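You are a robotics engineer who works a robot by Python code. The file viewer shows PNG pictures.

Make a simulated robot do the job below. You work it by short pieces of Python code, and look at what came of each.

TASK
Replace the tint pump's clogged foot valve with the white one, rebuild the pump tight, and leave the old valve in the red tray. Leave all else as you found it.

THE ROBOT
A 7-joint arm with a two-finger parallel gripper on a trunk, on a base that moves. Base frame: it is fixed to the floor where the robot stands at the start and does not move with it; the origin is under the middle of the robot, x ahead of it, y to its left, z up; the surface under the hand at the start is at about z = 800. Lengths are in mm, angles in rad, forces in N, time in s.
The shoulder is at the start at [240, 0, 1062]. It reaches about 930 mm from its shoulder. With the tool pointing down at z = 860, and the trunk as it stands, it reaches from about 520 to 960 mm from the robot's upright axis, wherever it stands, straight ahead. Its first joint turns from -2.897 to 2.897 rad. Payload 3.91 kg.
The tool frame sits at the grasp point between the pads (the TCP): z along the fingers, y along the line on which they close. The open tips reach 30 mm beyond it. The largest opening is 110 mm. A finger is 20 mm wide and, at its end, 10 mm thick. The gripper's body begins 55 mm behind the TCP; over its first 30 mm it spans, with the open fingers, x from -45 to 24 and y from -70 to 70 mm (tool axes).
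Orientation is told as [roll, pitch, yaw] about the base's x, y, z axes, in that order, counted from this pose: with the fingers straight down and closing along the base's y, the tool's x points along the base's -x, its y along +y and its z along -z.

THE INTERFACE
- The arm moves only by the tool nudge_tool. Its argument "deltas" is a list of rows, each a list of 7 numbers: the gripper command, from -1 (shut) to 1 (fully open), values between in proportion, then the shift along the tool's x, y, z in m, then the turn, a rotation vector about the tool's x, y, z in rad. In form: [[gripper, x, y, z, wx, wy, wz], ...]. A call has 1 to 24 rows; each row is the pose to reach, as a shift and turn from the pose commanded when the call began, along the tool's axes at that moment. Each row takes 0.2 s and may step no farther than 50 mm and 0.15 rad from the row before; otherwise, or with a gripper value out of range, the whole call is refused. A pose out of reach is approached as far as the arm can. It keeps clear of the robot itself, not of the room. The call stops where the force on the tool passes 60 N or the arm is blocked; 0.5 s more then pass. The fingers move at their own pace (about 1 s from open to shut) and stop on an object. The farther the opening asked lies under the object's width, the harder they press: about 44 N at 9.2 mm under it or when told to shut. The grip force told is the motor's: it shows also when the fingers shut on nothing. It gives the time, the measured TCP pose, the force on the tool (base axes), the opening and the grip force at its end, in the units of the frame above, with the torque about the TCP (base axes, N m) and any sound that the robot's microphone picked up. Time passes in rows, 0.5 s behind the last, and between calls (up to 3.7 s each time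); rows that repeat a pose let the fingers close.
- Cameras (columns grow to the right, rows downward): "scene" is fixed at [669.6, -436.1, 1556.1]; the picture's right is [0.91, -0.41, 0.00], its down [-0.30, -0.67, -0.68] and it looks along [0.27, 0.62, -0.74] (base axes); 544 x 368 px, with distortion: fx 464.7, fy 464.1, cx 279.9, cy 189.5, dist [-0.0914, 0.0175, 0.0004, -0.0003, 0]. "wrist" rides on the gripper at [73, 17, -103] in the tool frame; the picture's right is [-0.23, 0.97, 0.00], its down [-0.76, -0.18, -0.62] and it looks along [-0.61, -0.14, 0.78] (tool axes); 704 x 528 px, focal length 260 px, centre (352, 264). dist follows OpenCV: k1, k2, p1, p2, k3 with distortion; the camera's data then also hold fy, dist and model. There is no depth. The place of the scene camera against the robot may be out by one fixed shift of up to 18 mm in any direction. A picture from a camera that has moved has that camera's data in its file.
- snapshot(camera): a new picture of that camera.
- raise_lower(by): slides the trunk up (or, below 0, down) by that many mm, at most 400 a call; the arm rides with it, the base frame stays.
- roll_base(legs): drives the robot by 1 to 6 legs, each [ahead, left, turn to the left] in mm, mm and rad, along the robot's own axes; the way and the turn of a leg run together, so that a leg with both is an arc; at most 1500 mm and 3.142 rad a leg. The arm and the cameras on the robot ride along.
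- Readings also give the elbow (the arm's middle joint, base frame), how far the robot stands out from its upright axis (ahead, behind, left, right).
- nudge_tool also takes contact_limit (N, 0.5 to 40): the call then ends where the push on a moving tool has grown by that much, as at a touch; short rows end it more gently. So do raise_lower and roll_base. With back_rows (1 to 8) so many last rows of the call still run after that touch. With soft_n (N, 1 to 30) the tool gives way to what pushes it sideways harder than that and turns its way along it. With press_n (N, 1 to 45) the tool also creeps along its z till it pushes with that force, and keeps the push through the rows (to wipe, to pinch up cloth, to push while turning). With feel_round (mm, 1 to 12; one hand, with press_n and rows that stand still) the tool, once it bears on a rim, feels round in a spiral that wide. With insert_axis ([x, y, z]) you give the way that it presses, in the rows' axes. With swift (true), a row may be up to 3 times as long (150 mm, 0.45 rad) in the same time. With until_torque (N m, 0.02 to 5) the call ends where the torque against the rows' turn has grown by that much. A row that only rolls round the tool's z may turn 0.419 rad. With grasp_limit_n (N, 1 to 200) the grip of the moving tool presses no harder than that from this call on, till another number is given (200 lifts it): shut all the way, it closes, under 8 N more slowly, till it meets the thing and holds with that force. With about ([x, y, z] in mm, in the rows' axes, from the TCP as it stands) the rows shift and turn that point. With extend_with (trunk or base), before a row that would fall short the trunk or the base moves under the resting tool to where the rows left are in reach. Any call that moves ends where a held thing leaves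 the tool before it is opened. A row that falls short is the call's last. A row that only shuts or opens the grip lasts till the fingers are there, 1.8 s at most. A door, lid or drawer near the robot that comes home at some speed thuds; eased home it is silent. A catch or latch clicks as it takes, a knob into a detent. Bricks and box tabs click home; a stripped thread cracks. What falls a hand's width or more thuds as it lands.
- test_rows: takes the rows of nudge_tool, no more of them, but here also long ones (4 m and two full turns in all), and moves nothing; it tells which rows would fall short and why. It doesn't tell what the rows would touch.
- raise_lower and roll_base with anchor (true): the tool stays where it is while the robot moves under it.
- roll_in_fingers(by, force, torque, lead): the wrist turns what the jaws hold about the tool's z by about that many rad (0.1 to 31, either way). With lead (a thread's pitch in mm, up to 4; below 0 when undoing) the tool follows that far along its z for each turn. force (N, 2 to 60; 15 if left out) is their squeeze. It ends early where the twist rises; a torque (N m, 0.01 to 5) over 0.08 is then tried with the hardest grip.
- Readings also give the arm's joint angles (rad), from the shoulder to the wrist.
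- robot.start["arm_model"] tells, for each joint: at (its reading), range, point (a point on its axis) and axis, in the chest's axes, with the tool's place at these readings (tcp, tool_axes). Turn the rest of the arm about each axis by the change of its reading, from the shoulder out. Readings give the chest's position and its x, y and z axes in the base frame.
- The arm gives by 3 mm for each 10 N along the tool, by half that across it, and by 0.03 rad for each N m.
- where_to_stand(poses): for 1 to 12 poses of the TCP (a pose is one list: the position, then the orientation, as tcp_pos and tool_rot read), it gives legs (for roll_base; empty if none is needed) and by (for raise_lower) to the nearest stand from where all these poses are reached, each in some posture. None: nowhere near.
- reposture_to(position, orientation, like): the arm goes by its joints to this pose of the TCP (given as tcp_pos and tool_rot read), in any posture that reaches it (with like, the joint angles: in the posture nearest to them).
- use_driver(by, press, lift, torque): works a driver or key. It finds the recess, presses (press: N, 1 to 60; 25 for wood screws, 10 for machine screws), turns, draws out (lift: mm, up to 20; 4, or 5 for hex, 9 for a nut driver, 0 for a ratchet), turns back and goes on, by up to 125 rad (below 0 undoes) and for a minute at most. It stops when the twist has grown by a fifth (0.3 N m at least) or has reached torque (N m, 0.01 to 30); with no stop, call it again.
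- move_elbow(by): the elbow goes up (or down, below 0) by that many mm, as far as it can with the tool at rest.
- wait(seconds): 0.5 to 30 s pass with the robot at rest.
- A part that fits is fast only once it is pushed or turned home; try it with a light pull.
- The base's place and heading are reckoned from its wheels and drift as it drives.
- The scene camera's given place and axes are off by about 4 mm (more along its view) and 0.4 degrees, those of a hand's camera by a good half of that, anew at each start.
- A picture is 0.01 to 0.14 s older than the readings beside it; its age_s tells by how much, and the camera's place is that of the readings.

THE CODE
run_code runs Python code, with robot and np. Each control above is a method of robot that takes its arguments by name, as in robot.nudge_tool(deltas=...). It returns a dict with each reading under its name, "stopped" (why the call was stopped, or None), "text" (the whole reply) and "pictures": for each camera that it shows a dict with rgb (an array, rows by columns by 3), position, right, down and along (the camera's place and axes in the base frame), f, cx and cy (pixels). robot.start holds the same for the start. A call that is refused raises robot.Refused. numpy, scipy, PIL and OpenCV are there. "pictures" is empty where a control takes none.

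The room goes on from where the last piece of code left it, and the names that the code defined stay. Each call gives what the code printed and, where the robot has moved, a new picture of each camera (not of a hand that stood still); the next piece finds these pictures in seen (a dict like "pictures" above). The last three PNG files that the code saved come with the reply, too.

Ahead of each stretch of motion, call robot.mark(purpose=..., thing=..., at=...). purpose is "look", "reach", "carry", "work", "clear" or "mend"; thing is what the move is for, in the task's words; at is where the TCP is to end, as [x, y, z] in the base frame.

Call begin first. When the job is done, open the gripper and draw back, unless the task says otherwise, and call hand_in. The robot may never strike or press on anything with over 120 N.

Request:
begin()

```text
The code runs in /workdir/runs/start0.
time: 0.0
tcp_pos: [557.0, 270.3, 1027.9]
tool_rot: [0.0, -0.001, 0.001]
ft_force: [1.5, -0.2, 0.3]
wrist_torque: [0.02, 0.0, 0.02]
finger_gap: 110.1
grip_force: 0.1
joint angles: [-1.656, 1.587, 1.112, 1.993, 1.356, 1.981, 2.756]
elbow: [243.7, 361.4, 1085.2]
trunk travel left (down, up): [-577.0, 105.0]
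robot x, y, heading: [0.3, 1.5, -0.003]
stands out: [605.0, 340.0, 424.0, 340.0]
chest position: [139.6, -1.3, 1061.8]
chest axes: [[1.0, 0.0, 0.0], [0.0, 1.0, 0.0], [0.0, 0.0, 1.0]]
at 0 s; pictures: scene, wrist
```

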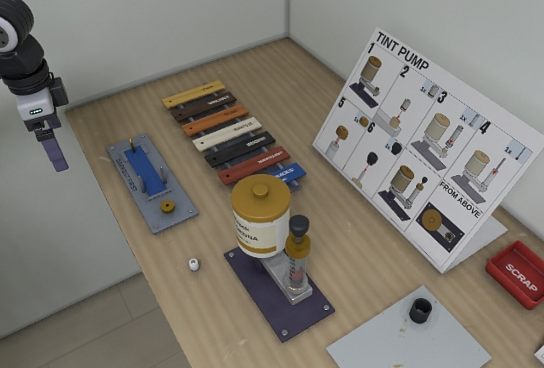

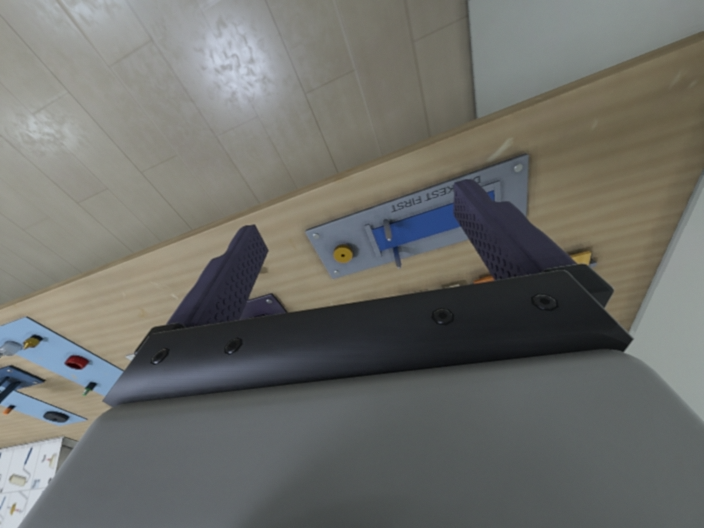

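```python
from PIL import Image
import cv2, json
S=robot.start
print(S.keys())
for k,v in S.items():
    if k!='pictures': print(k, v)
for c,p in S['pictures'].items():
    print(c,{k:v for k,v in p.items() if k!='rgb'})
def crop(rgb,box,s,name):
    im=Image.fromarray(rgb).crop(box); im=im.resize((int(im.width*s),int(im.height*s)),Image.BICUBIC); im.save(name); return im
sc=S['pictures']['scene']['rgb']
crop(sc,(300,15,544,285),4.5,'card.png')
crop(sc,(170,160,350,350),6,'pump.png')
crop(sc,(0,0,544,368),2.5,'all.png')
```

```text
dict_keys(['stopped', 'text', 'time', 'tcp_pos', 'tool_rot', 'ft_force', 'wrist_torque', 'finger_gap', 'grip_force', 'joint angles', 'elbow', 'trunk travel left (down, up)', 'robot x, y, heading', 'stands out', 'chest position', 'chest axes', 'pictures', 'arm_model'])
stopped None
text time: 0.0
tcp_pos: [557.0, 270.3, 1027.9]
tool_rot: [0.0, -0.001, 0.001]
ft_force: [1.5, -0.2, 0.3]
wrist_torque: [0.02, 0.0, 0.02]
finger_gap: 110.1
grip_force: 0.1
joint angles: [-1.656, 1.587, 1.112, 1.993, 1.356, 1.981, 2.756]
elbow: [243.7, 361.4, 1085.2]
trunk travel left (down, up): [-577.0, 105.0]
robot x, y, heading: [0.3, 1.5, -0.003]
stands out: [605.0, 340.0, 424.0, 340.0]
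chest position: [139.6, -1.3, 1061.8]
chest axes: [[1.0, 0.0, 0.0], [0.0, 1.0, 0.0], [0.0, 0.0, 1.0]]
time 0.0
tcp_pos [557.0, 270.3, 1027.9]
tool_rot [0.0, -0.001, 0.001]
ft_force [1.5, -0.2, 0.3]
wrist_torque [0.02, 0.0, 0.02]
finger_gap 110.1
grip_force 0.1
joint angles [-1.656, 1.587, 1.112, 1.993, 1.356, 1.981, 2.756]
elbow [243.7, 361.4, 1085.2]
trunk travel left (down, up) [-577.0, 105.0]
robot x, y, heading [0.3, 1.5, -0.003]
stands out [605.0, 340.0, 424.0, 340.0]
chest position [139.6, -1.3, 1061.8]
chest axes [[1.0, 0.0, 0.0], [0.0, 1.0, 0.0], [0.0, 0.0, 1.0]]
arm_model {'at': [-1.65562, 1.58598, 1.11143, 1.99247, 1.35612, 1.9806, 2.7564], 'range': [[-2.86234, 2.86234], [-1.15192, 2.16421], [-2.56563, 2.56563], [0.03491, 2.56563], [-2.86234, 2.86234], [-2.00713, 2.00713], [-3.00197, 3.00197]], 'point': [[100.0, 0.0, 100.0], [100.0, 0.0, 0.0], [90.9, 107.6, 1.6], [101.0, 361.1, 21.1], [209.1, 354.5, 73.9], [417.2, 270.1, 171.4], [417.2, 270.1, 101.4]], 'axis': [[0.0, 0.0, -1.0], [0.9964, 0.0847, 0.0], [-0.0847, 0.9963, 0.0151], [0.4407, 0.0511, -0.8962], [0.85, -0.3446, 0.3984], [0.3757, 0.9267, -0.0001], [0.0, -0.0001, -1.0]], 'slides': [False, False, False, False, False, False, False], 'tcp': [417.2, 270.1, -33.6], 'tool_axes': [[-1.0, -0.0001, 0.0], [-0.0001, 1.0, -0.0001], [0.0, -0.0001, -1.0]]}
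scene {'position': array([ 669.6, -436.1, 1556.1]), 'right': array([ 0.9142, -0.4054,  0.    ]), 'down': array([-0.2986, -0.6734, -0.6763]), 'along': array([ 0.2742,  0.6183, -0.7366]), 'f': 464.7, 'cx': 279.9, 'cy': 189.5, 'fy': 464.1, 'dist': array([-0.0914,  0.0175,  0.0004, -0.0003,  0.    ]), 'model': 'radial', 'age_s': 0.095}
wrist {'position': array([ 483. ,  287.2, 1131.1]), 'right': array([2.279e-01, 9.737e-01, 3.000e-04]), 'down': array([ 0.7617, -0.1785,  0.6229]), 'along': array([ 0.6065, -0.1417, -0.7824]), 'f': 259.6, 'cx': 352.0, 'cy': 264.0, 'age_s': 0.109}
at 0 s; pictures: card.png, pump.png, all.png
```

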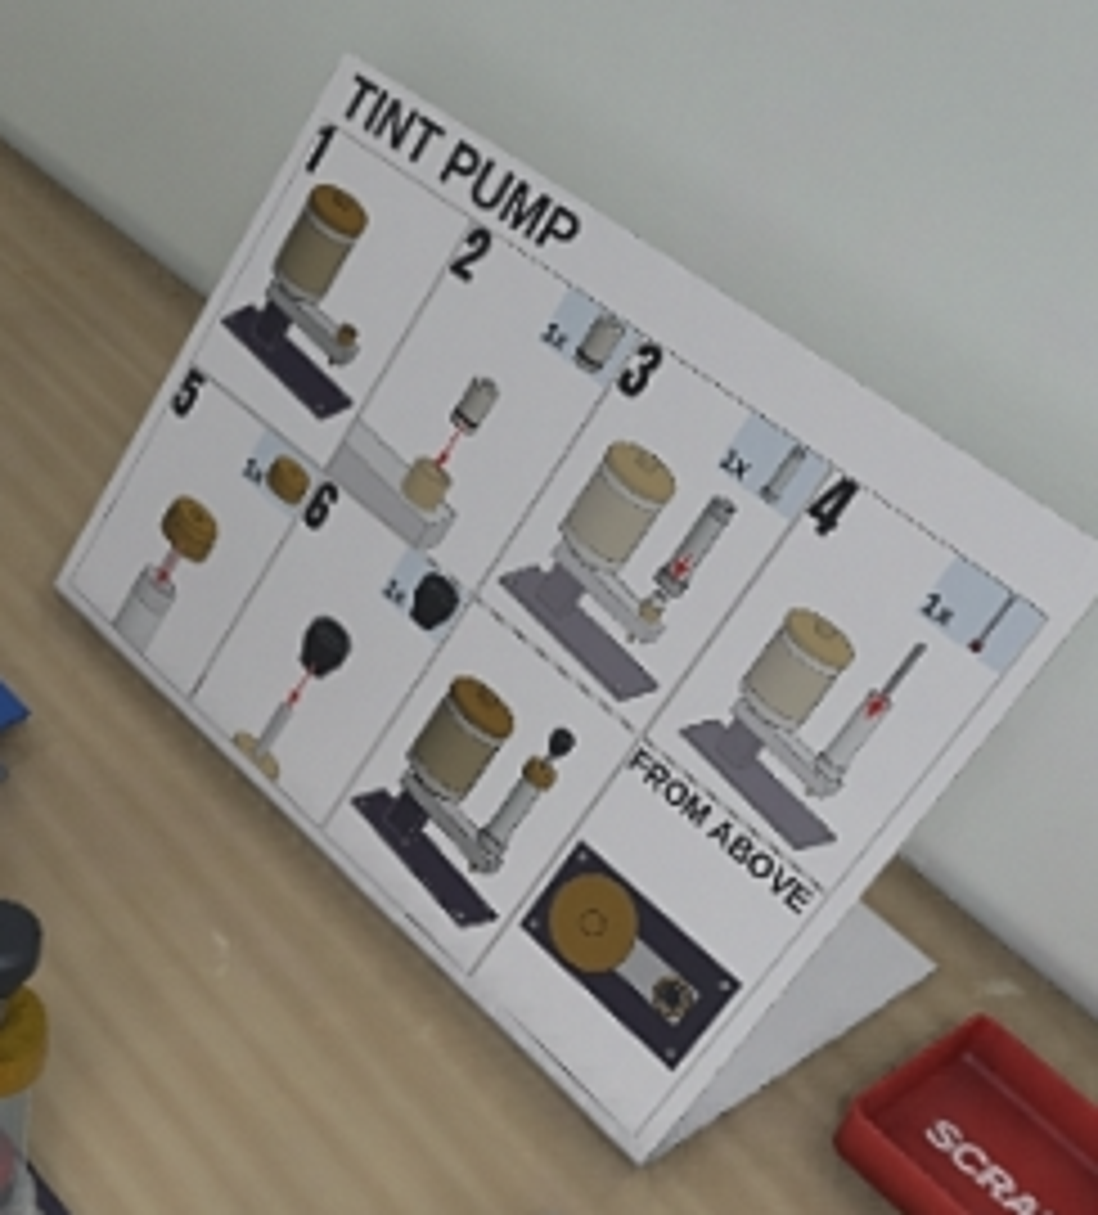

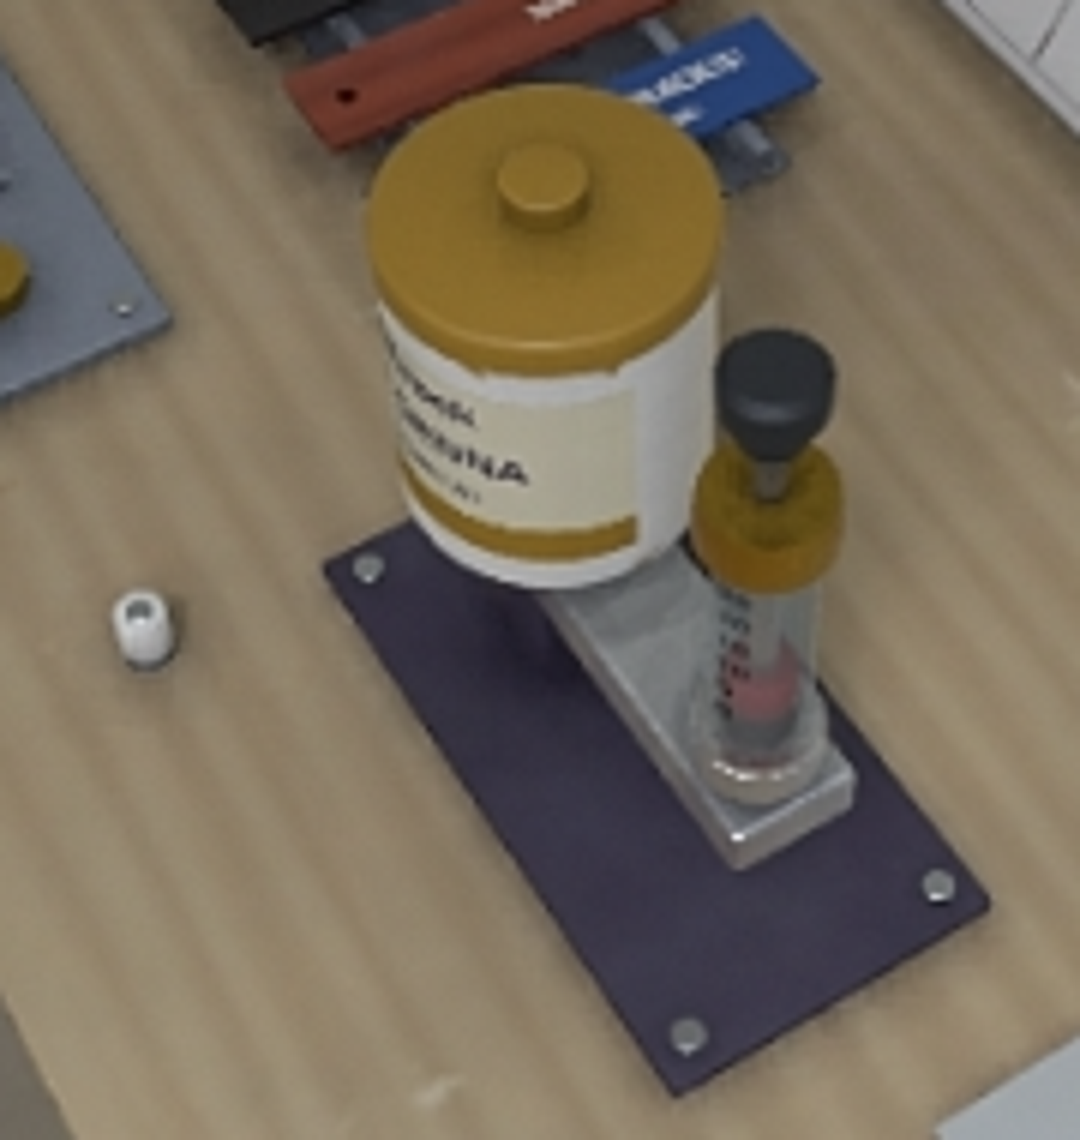

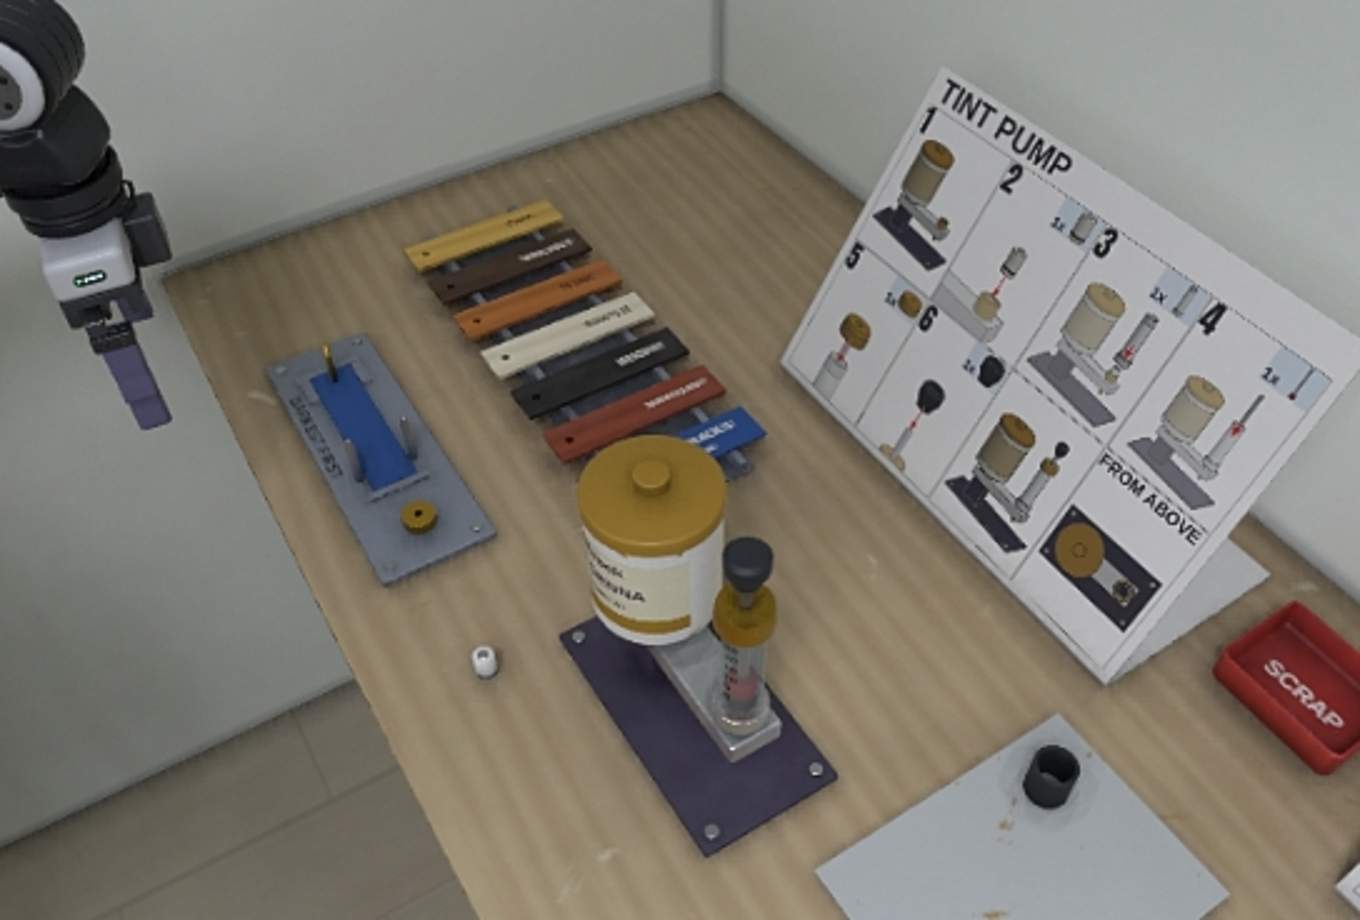

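```python
from scipy.spatial.transform import Rotation as Rot
def Kd(p):
    K=np.array([[p['f'],0,p['cx']],[0,p.get('fy',p['f']),p['cy']],[0,0,1.]]); d=np.array(p.get('dist',np.zeros(5)),float); return K,d
def Rc(p): return np.array([p['right'],p['down'],p['along']],float)
def ray(p,u,v):
    K,d=Kd(p); x=cv2.undistortPointsIter(np.array([[[u,v]]],float),K,d,None,None,(3,100,1e-9))[0,0]
    r=Rc(p).T@np.array([x[0],x[1],1.]); return r/np.linalg.norm(r)
def onz(p,u,v,z):
    r=ray(p,u,v); o=np.array(p['position'],float); return o+r*(z-o[2])/r[2]
def proj(p,X):
    K,d=Kd(p); X=np.atleast_2d(np.array(X,float)); Xc=(X-np.array(p['position']))@Rc(p).T
    return cv2.projectPoints(Xc,np.zeros(3),np.zeros(3),K,d)[0][:,0,:]
def tri(obs):
    A=np.zeros((3,3));b=np.zeros(3)
    for p,u,v in obs:
        r=ray(p,u,v);M=np.eye(3)-np.outer(r,r);A+=M;b+=M@np.array(p['position'])
    X=np.linalg.solve(A,b); return X,[np.round(proj(p,X)[0]-[u,v],1) for p,u,v in obs]
def avg(cam,n=8):
    ps=[robot.snapshot(camera=cam)['pictures'][cam] for i in range(n)]
    p=dict(ps[-1]); p['rgb']=np.mean([q['rgb'].astype(float) for q in ps],0).round().astype(np.uint8); return p
sc0=avg('scene',12); wr0=avg('wrist',6)
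np.set_printoptions(precision=1,suppress=True)
for n,(u,v) in dict(valve=(194,267),pl1=(224,254.5),pl2=(283,342.5),pl3=(335,311),cup=(420,316),mat1=(423,285),mat2=(326,348),mat3=(491,357),tray1=(486,270),tray2=(530,309),card1=(313,146),card2=(443,273),knob2=(167.5,207)).items():
    print(n,onz(sc0,u,v,800))
# rectify the card
src=np.float32([[377,27],[545,135],[442,273],[312.5,145]]);dst=np.float32([[0,0],[1400,0],[1400,1000],[0,1000]])
H=cv2.getPerspectiveTransform(src,dst)
Image.fromarray(cv2.warpPerspective(sc0['rgb'],H,(1400,1000),flags=cv2.INTER_CUBIC)).save('card.png')
crop(sc0['rgb'],(265,205,335,320),10,'pump.png')
crop(wr0['rgb'],(0,120,704,528),2,'wr.png')
```

```text
valve [717.8  80.3 800. ]
pl1 [780.5  84.5 800. ]
pl2 [ 811.9 -128.4  800. ]
pl3 [ 921.4 -111.9  800. ]
cup [1055.5 -184.1  800. ]
mat1 [1098.  -133.2  800. ]
mat2 [ 874.4 -167.2  800. ]
mat3 [1122.2 -300.1  800. ]
tray1 [1230.7 -157.6  800. ]
tray2 [1249.9 -259.8  800. ]
card1 [1082.3  296.9  800. ]
card2 [1149.  -127.4  800. ]
knob2 [709.9 249.7 800. ]
at 0 s; pictures: card.png, pump.png, wr.png
```

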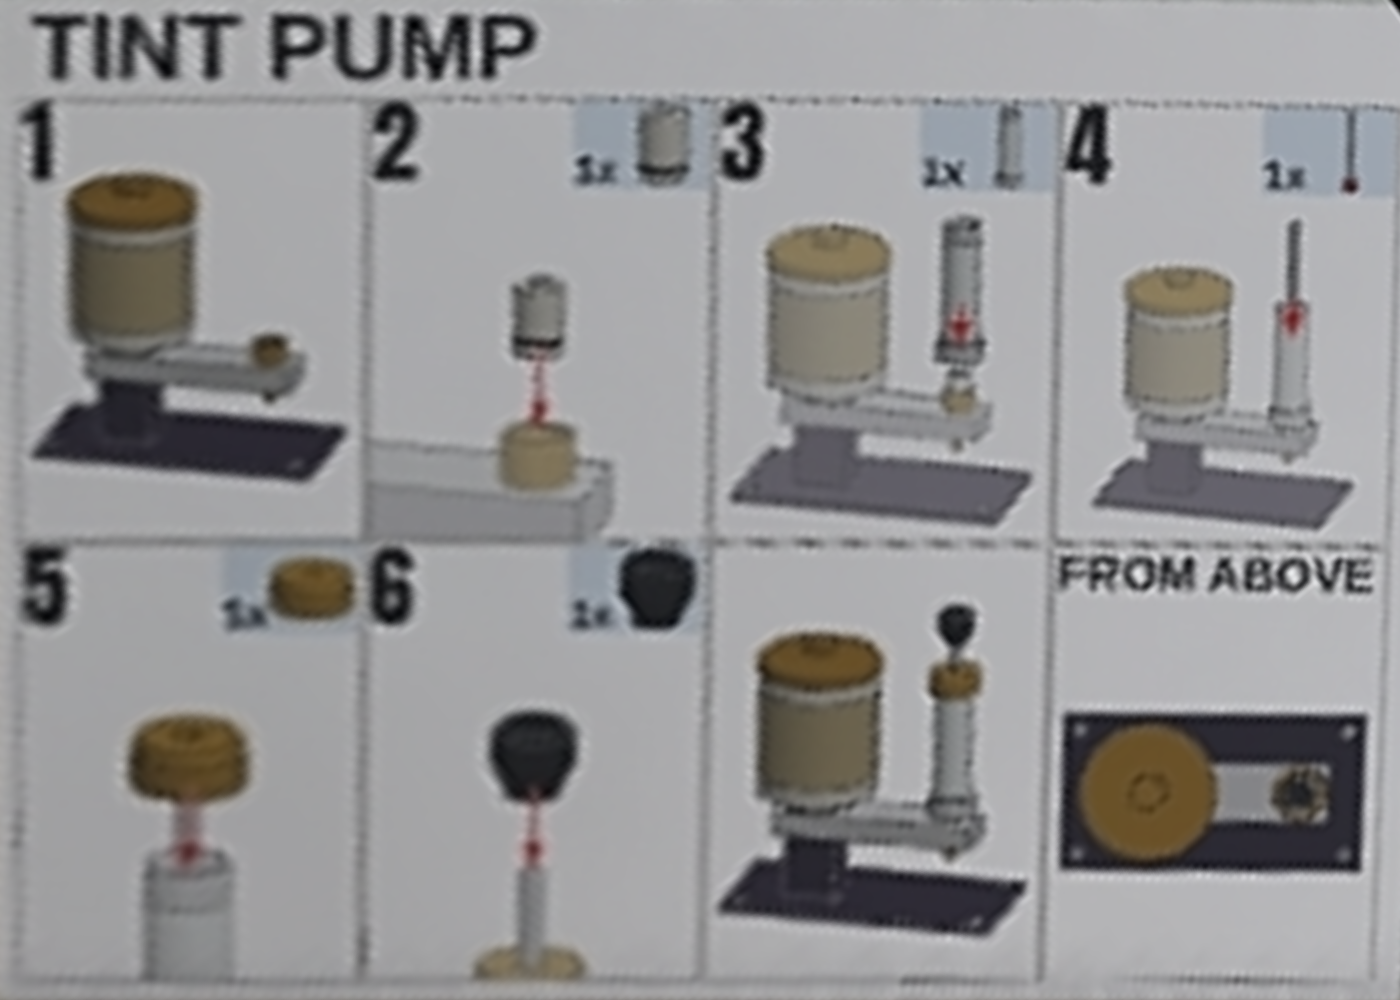

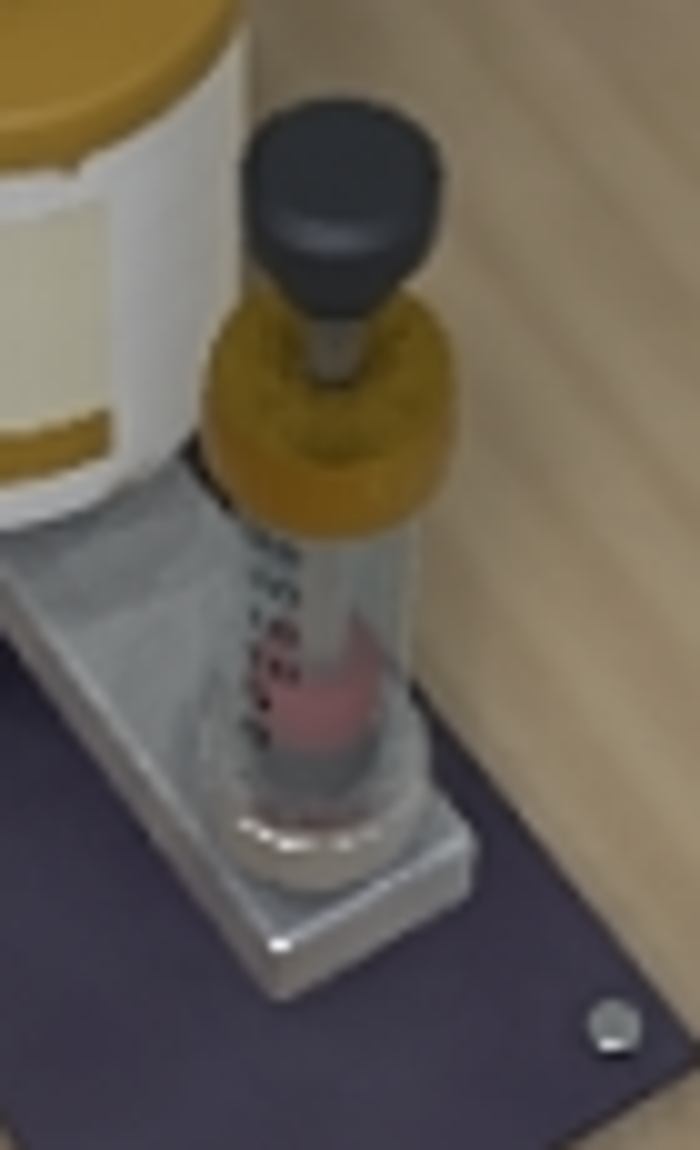

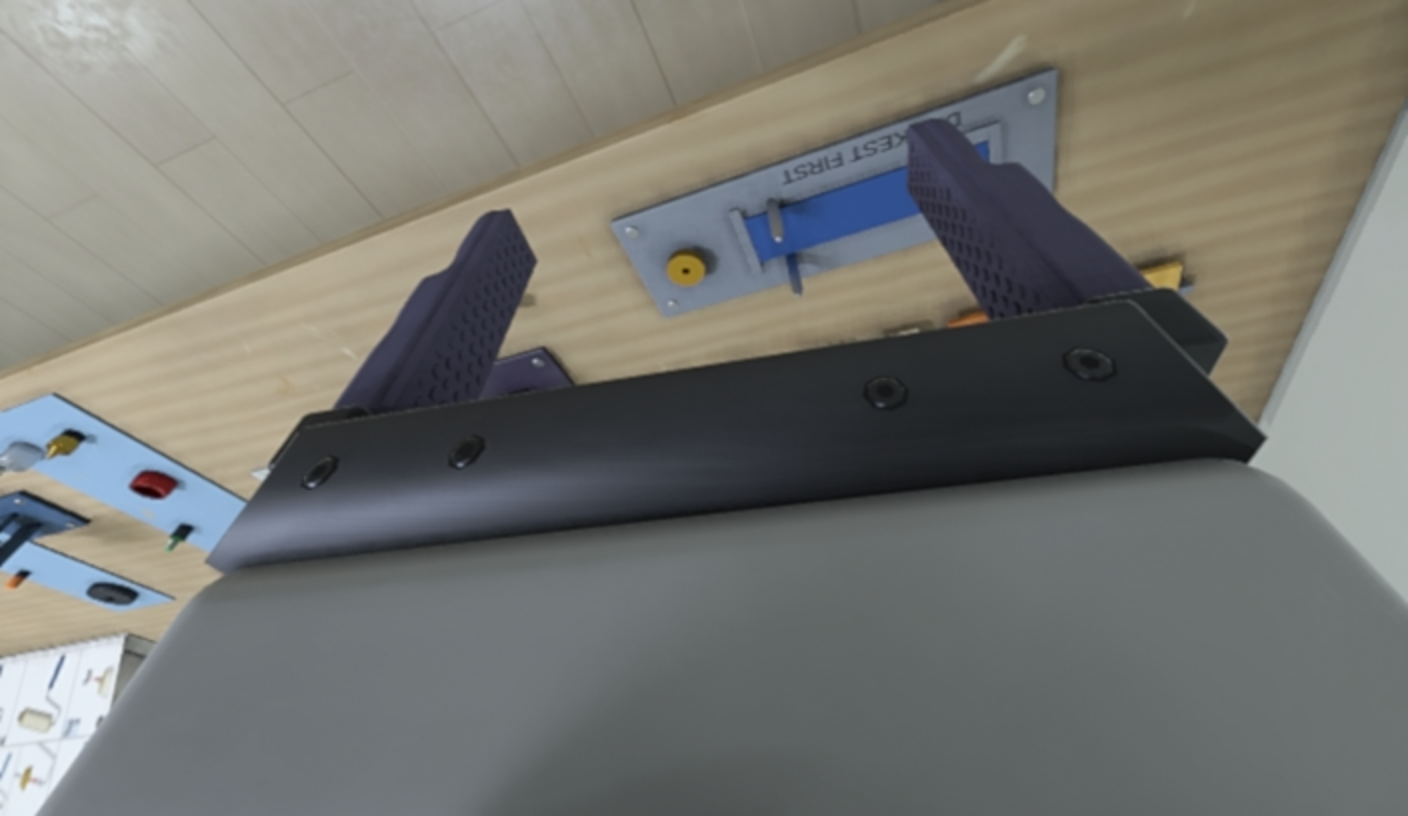

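```python
def grid(rgb,box,s,name,step=10,marks=None):
    from PIL import ImageDraw
    x0,y0,x1,y1=box
    M=np.array([[s,0,-(x0-0.5)*s-0.5],[0,s,-(y0-0.5)*s-0.5]],float)
    a=cv2.warpAffine(rgb,M,(int((x1-x0)*s),int((y1-y0)*s)),flags=cv2.INTER_CUBIC)
    im=Image.fromarray(a); d=ImageDraw.Draw(im)
    T=lambda u,v:(M@[u,v,1])
    for u in range((x0//step+1)*step,x1,step):
        X=T(u,0)[0]; d.line([X,0,X,8],fill=(255,255,0)); d.text((X+2,8),str(u),fill=(255,255,0))
        for v in range((y0//step+1)*step,y1,step):
            Y=T(0,v)[1]; d.point([(X,Y),(X+1,Y),(X,Y+1),(X-1,Y),(X,Y-1)],fill=(0,255,255))
    for v in range((y0//step+1)*step,y1,step):
        Y=T(0,v)[1]; d.line([0,Y,8,Y],fill=(255,255,0)); d.text((10,Y-5),str(v),fill=(255,255,0))
    if marks is not None:
        for u,v in marks:
            X,Y=T(u,v); d.ellipse([X-1.5,Y-1.5,X+1.5,Y+1.5],fill=(255,0,0))
    im.save(name)
grid(sc0['rgb'],(100,120,240,280),7,'a.png')
grid(wr0['rgb'],(230,145,540,320),4.5,'b.png')
grid(sc0['rgb'],(215,200,345,350),8,'c.png')
```

```text
at 0 s; pictures: a.png, b.png, c.png
```

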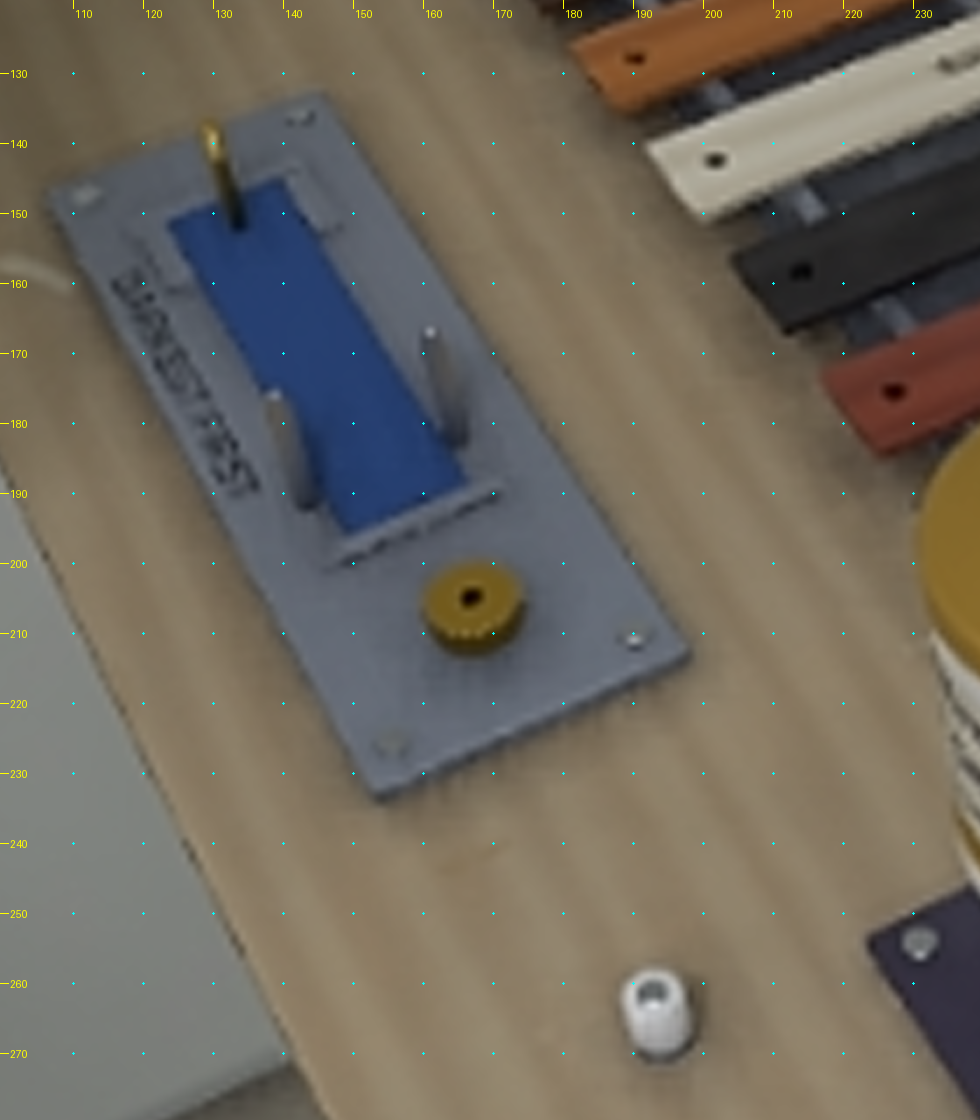

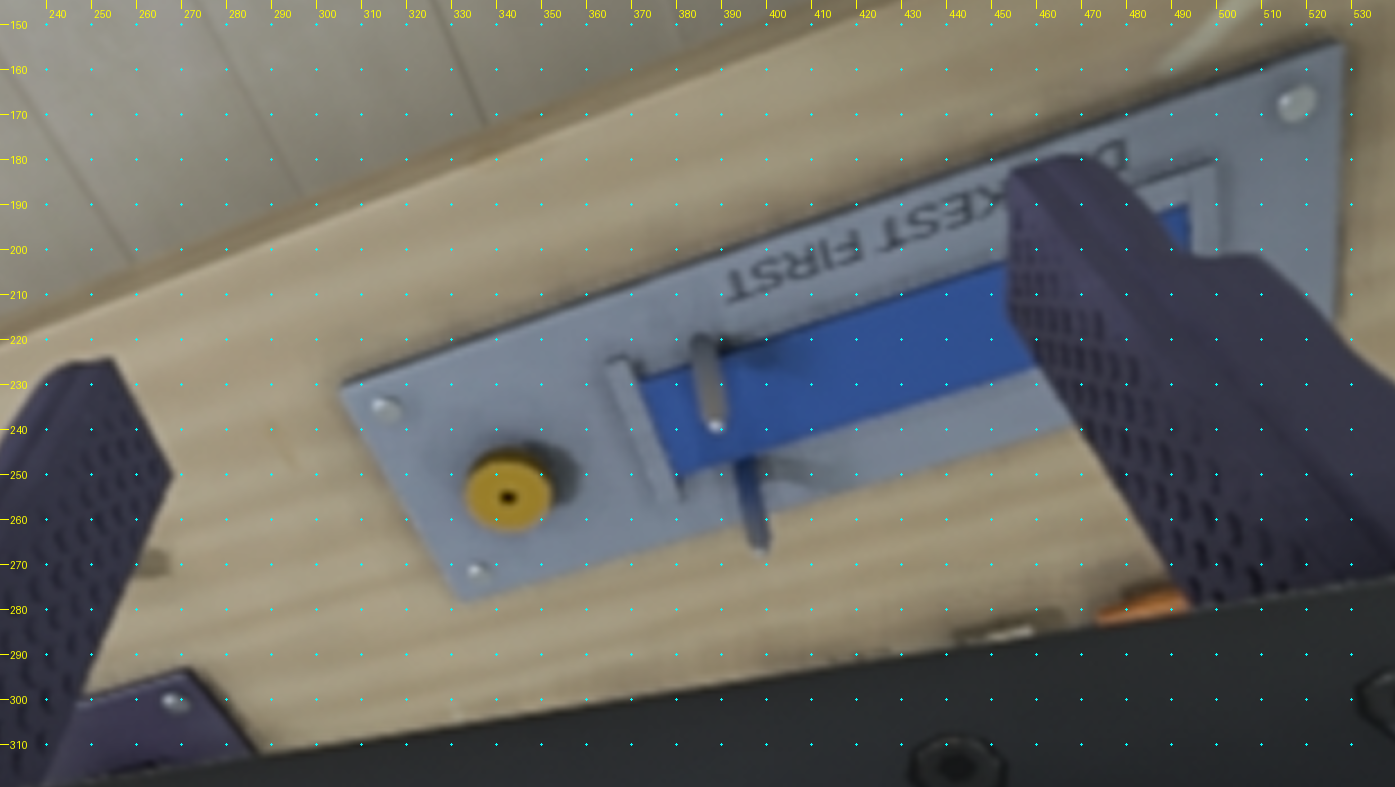

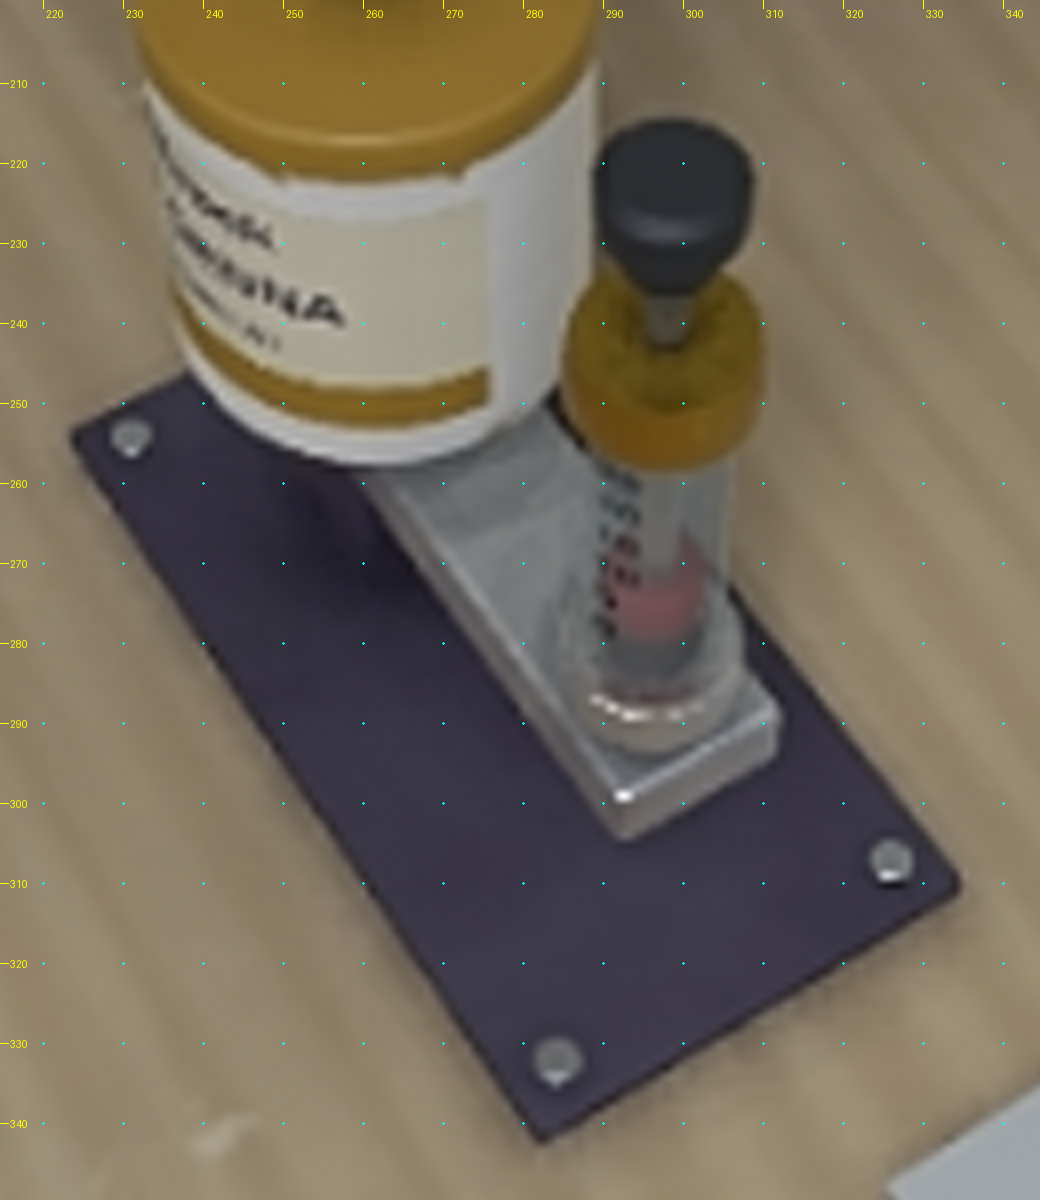

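```python
pairs=dict(knob=((167,204.8),(342.6,255)),s1=((155.3,225.7),(315.5,235.5)),s2=((189.8,210.3),(336.3,272)),s3=((111.8,147.2),(518,167.7)),ps=((231,254),(268.7,300.7)),pin1=((138.7,176),(388.8,239.3)),pin2=((161,167),(398.5,267)))
for n,(a,b) in pairs.items(): print(n,*tri([(sc0,*a),(wr0,*b)]))
zt=805
A=onz(sc0,231,254,zt);B=onz(sc0,284.3,332,zt);C=onz(sc0,325.9,307,zt)
print(A,B,C,np.linalg.norm(A-B),np.linalg.norm(B-C))
e=(B-A)/np.linalg.norm(B-A); n=np.cross([0,0,1],e); mid=(B+C)/2
def onplane(p,u,v,P,n):
    r=ray(p,u,v);o=np.array(p['position']);return o+r*((P-o)@n)/(r@n)
for nm,(u,v) in dict(knobtop=(298.7,221.5),captop=(297.6,241.5),base=(295.5,284),armend=(302,294),lid=(260,187),piston=(296.3,273)).items():
    X=onplane(sc0,u,v,mid,n); print(nm,X,(X-mid)@e, 'mm/px',((X-sc0['position'])@sc0['along'])/464.7)
print(robot.where_to_stand(poses=[[860,-60,950,0,0,0],[860,-60,1100,0,0,0],[1055,-184,950,0,0,0],[1290,-200,860,0,0,0],[718,80,830,0,0,0]]))
```

```text
knob [704.4 225.  828.7] [array([-1.5,  2.3]), array([2.4, 3.1])]
s1 [669.4 192.8 816.3] [array([-1.5,  1.8]), array([2. , 2.6])]
s2 [745.1 203.6 814.5] [array([-1.4,  2.4]), array([2.2, 2.8])]
s3 [630.2 457.2 824.4] [array([-1. ,  2.1]), array([3.3, 3.4])]
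ps [785.9  67.5 811.4] [array([-1.9,  2.8]), array([2.3, 2.9])]
pin1 [668.3 294.  864.4] [array([-1.3,  2.3]), array([2.8, 3.5])]
pin2 [717.7 301.2 862.7] [array([-1.3,  2.8]), array([3.2, 3.7])]
[792.7  76.7 805. ] [ 820.9 -113.8  805. ] [ 908.6 -100.4  805. ] 192.5737658832552 88.75859025627354
knobtop [ 859.7  -72.8 1043.8] -34.62011943481378 mm/px 1.4075010148480973
captop [859.6 -72.5 995.9] -34.94848628489143 mm/px 1.4839199959980744
base [859.6 -72.4 874.9] -35.03381246515187 mm/px 1.6758563662660315
armend [862.5 -92.  870.7] -15.251416521080172 mm/px 1.6581659990505553
lid [ 843.8   34.5 1016.6] -143.0867851189701 mm/px 1.5840843398530926
piston [859.7 -73.1 910.1] -34.31107110998752 mm/px 1.6190784386373689
{'stopped': None, 'text': 'legs: [[525.0, -375.0, 0.0]]\nby: 0.0', 'legs': [[525.0, -375.0, 0.0]], 'by': 0.0, 'pictures': {}}
at 0 s; pictures: scene, wrist
```

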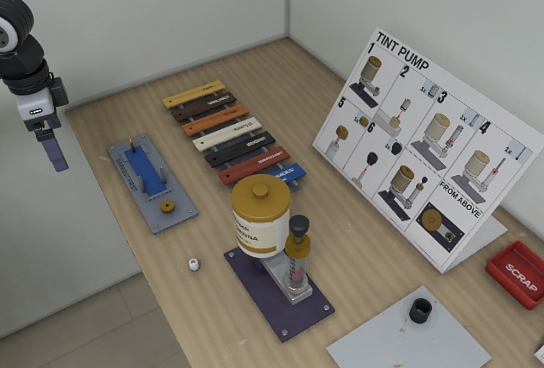

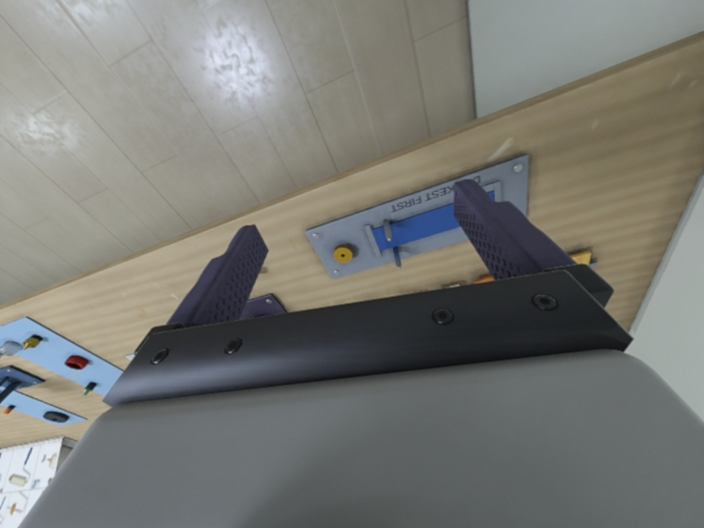

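```python
R0=np.diag([-1.,1,-1])
def Rtool(rpy): return Rot.from_euler('xyz',rpy).as_matrix()@R0
tcp=np.array(S['tcp_pos']);Rt=Rtool(S['tool_rot'])
pts=[[x,y,30] for x in(-10,10) for y in (-65,-55,55,65)]+[[x,y,z] for x in (-45,24) for y in (-70,70) for z in(-55,-85)]+[[73,17,-103]]
grid(sc0['rgb'],(0,20,100,190),7,'a.png',marks=proj(sc0,tcp+np.array(pts)@Rt.T))
grid(wr0['rgb'],(150,160,620,340),3,'b.png',marks=proj(wr0,tcp+np.array(pts[:8])@Rt.T))
grid(sc0['rgb'],(385,230,544,368),7,'c.png')
print(onz(sc0,66,110,800),onz(sc0,142,271,800),onz(sc0,191,367,800))
for tr in ([1275,-215,850,0,0,0],[1275,-215,850,0,-0.4,0],[1275,-215,850,0,0,1.7]):
  print(robot.where_to_stand(poses=[[860,-72,910,0,0,1.7],[860,-72,1180,0,0,1.7],[1055,-184,950,0,0,1.7],tr,[718,80,835,0,0,1.7]])['text'])
print(robot.where_to_stand(poses=[[860,-72,910,0,0,1.7],[860,-72,1180,0,0,1.7],[1055,-184,950,0,0,1.7],[718,80,835,0,0,1.7]])['text'])
```

```text
[542.9 697.9 800. ] [622.9 111.5 800. ] [ 654.8 -106.7  800. ]
legs: [[450.0, -300.0, 0.0]]
by: 100.0
legs: [[375.0, -225.0, 0.0]]
by: 0.0
legs: [[450.0, -300.0, 0.0]]
by: 100.0
legs: [[300.0, -150.0, 0.0]]
by: 0.0
at 0 s; pictures: scene, wrist, a.png, b.png, c.png
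```

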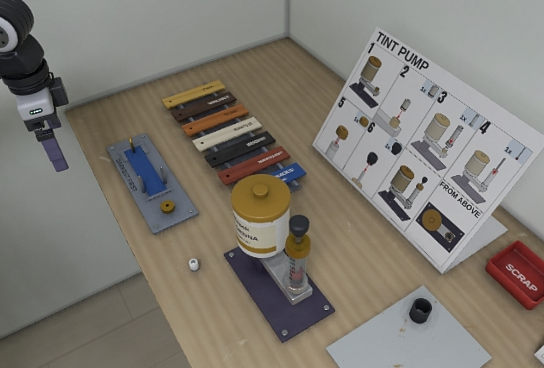

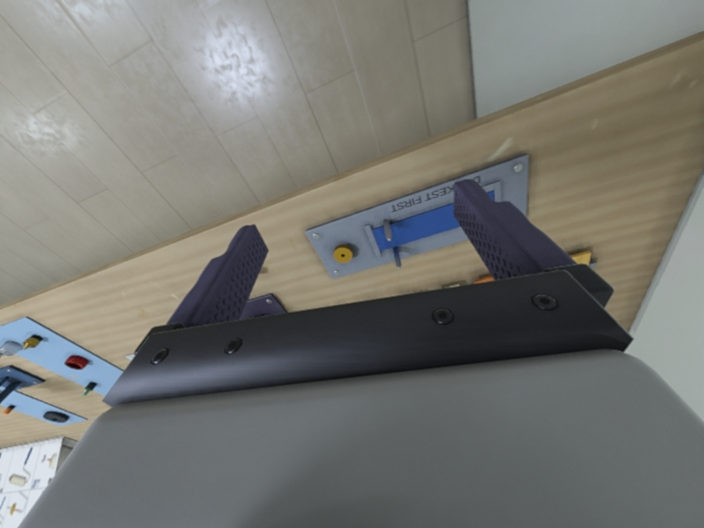

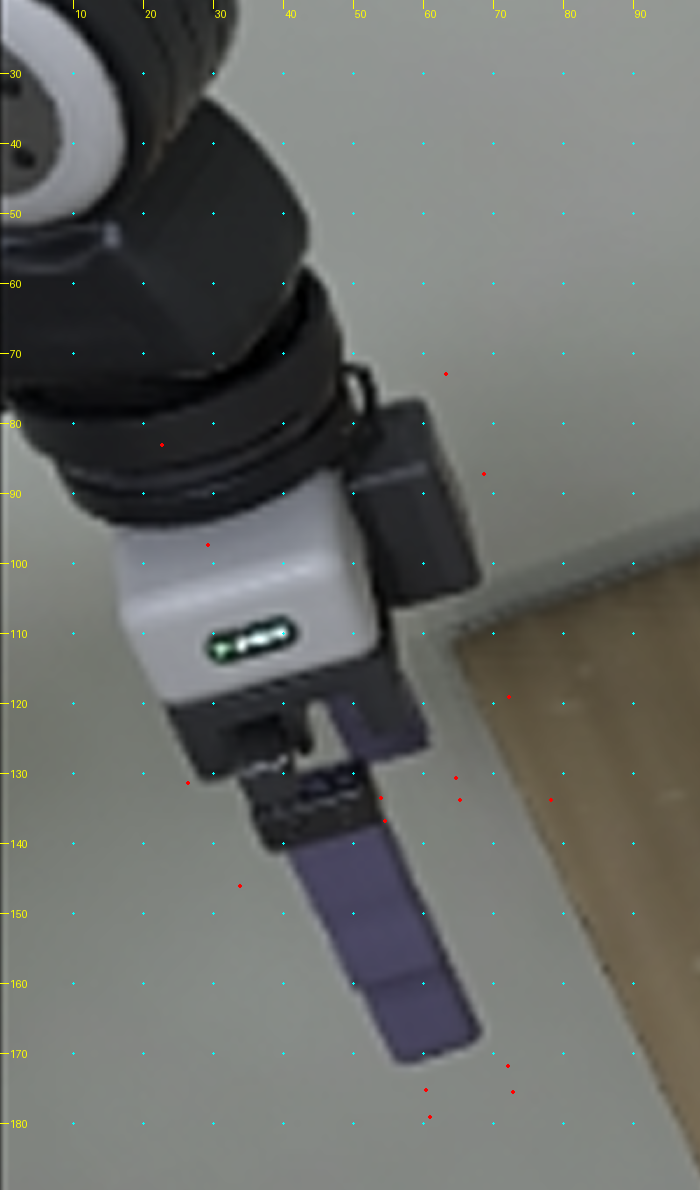

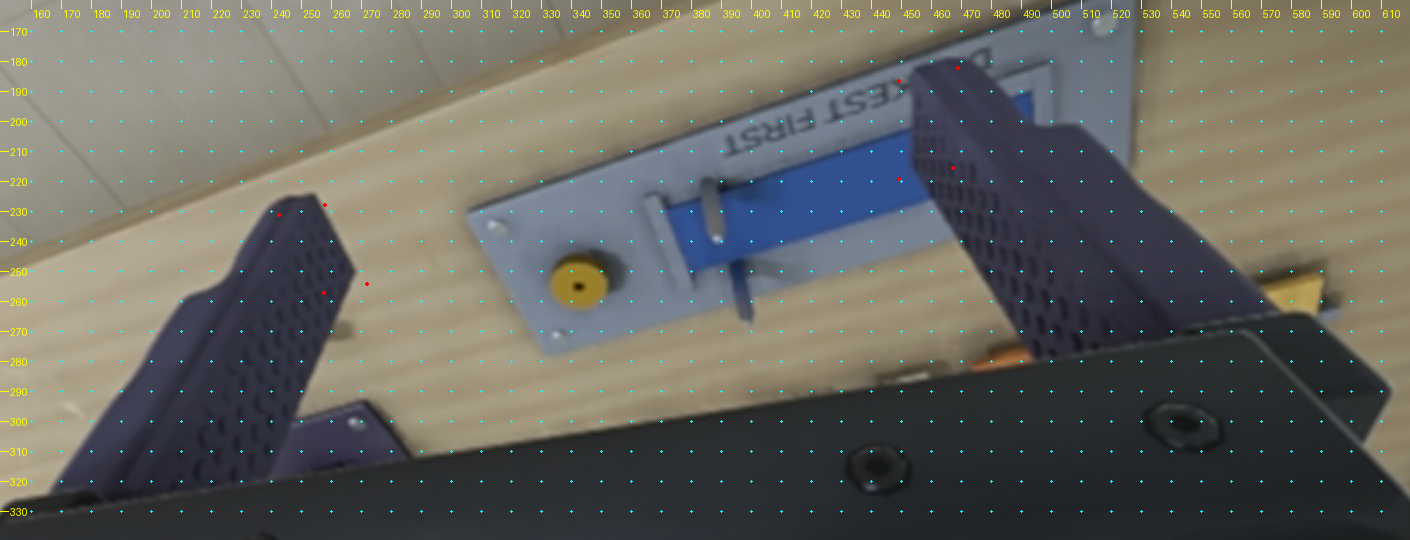

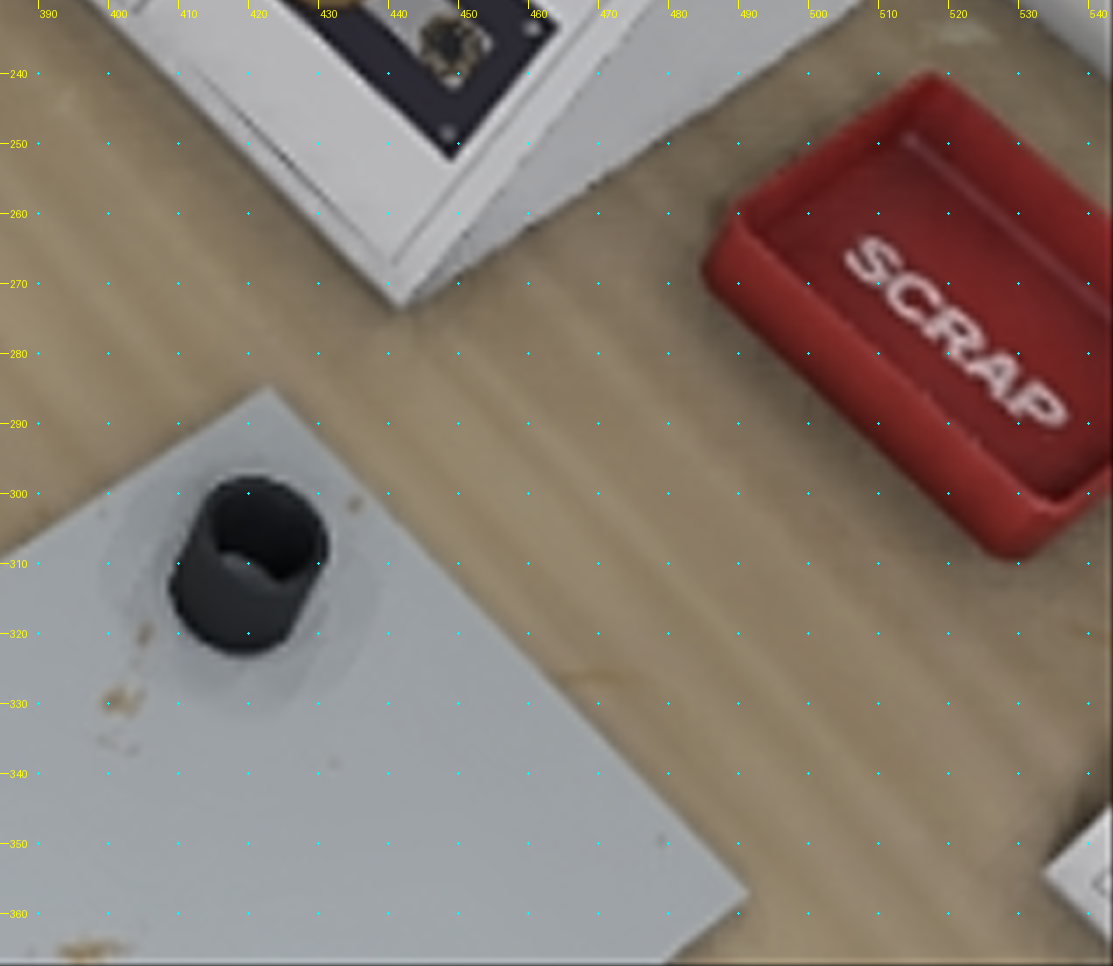

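```python
from scipy.spatial.transform import Slerp
last=dict(S)
def pose(r=None):
    r=r or last; return np.array(r['tcp_pos'],float),Rtool(r['tool_rot'])
def rel(P0,R_0,P,R): return list(R_0.T@(np.array(P,float)-P0)/1000)+list(Rot.from_matrix(R_0.T@R).as_rotvec())
def Ry(yaw,pitch=0,roll=0): return Rtool([roll,pitch,yaw])
YAW=1.717
def testpath(wps,shift):
    P0,R_0=pose(); rows=[[1]+rel(P0,R_0,np.array(P)-shift,R) for P,R in wps]
    return robot.test_rows(deltas=rows)['text']
for sh in ([340,-220,0],[350,-260,0],[350,-260,100],[330,-200,60]):
    sh=np.array(sh,float)
    wps=[([860,-72,1130],Ry(YAW)),([860,-72,1000],Ry(YAW)),([860,-72,1200],Ry(YAW)),([1055,-184,1200],Ry(YAW)),([1055,-184,970],Ry(YAW)),([860,-72,1050],Ry(YAW)),([860,-72,915],Ry(YAW)),([860,-72,980],Ry(YAW)),([1270,-220,920],Ry(YAW)),([1270,-220,840],Ry(YAW)),([1270,-220,920],Ry(YAW)),([860,-180,1000],Ry(YAW)),([700,-50,1000],Ry(YAW)),([718,80,835],Ry(YAW))]
    print(sh,testpath(wps,sh))
print(onz(wr0,0,306,800))
```

```text
[ 340. -220.    0.] would fall short: row 3, 4, 13, 14 (row 3: the arm would meet the robot's body; short by 14.0 mm and 0.0 rad; another posture of the arm reaches the last pose; with extend_with the robot looks for a place from which the rows are in reach)
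[ 350. -260.    0.] would fall short: row 3, 4, 13, 14 (row 3: the arm would meet the robot's body; short by 15.0 mm and 0.0 rad; another posture of the arm reaches the last pose; with extend_with the robot looks for a place from which the rows are in reach)
[ 350. -260.  100.] would fall short: row 13, 14 (row 13: joint 4 at its end (1 is at the shoulder); short by 182.0 mm and 0.0 rad; another posture of the arm reaches the last pose; with extend_with the robot looks for a place from which the rows are in reach)
[ 330. -200.   60.] would fall short: row 13, 14 (row 13: joint 4 at its end (1 is at the shoulder); short by 160.0 mm and 0.0 rad; another posture of the arm reaches the last pose; with extend_with the robot looks for a place from which the rows are in reach)
[ 687.2 -436.6  800. ]
at 0 s; pictures: scene, wrist
```

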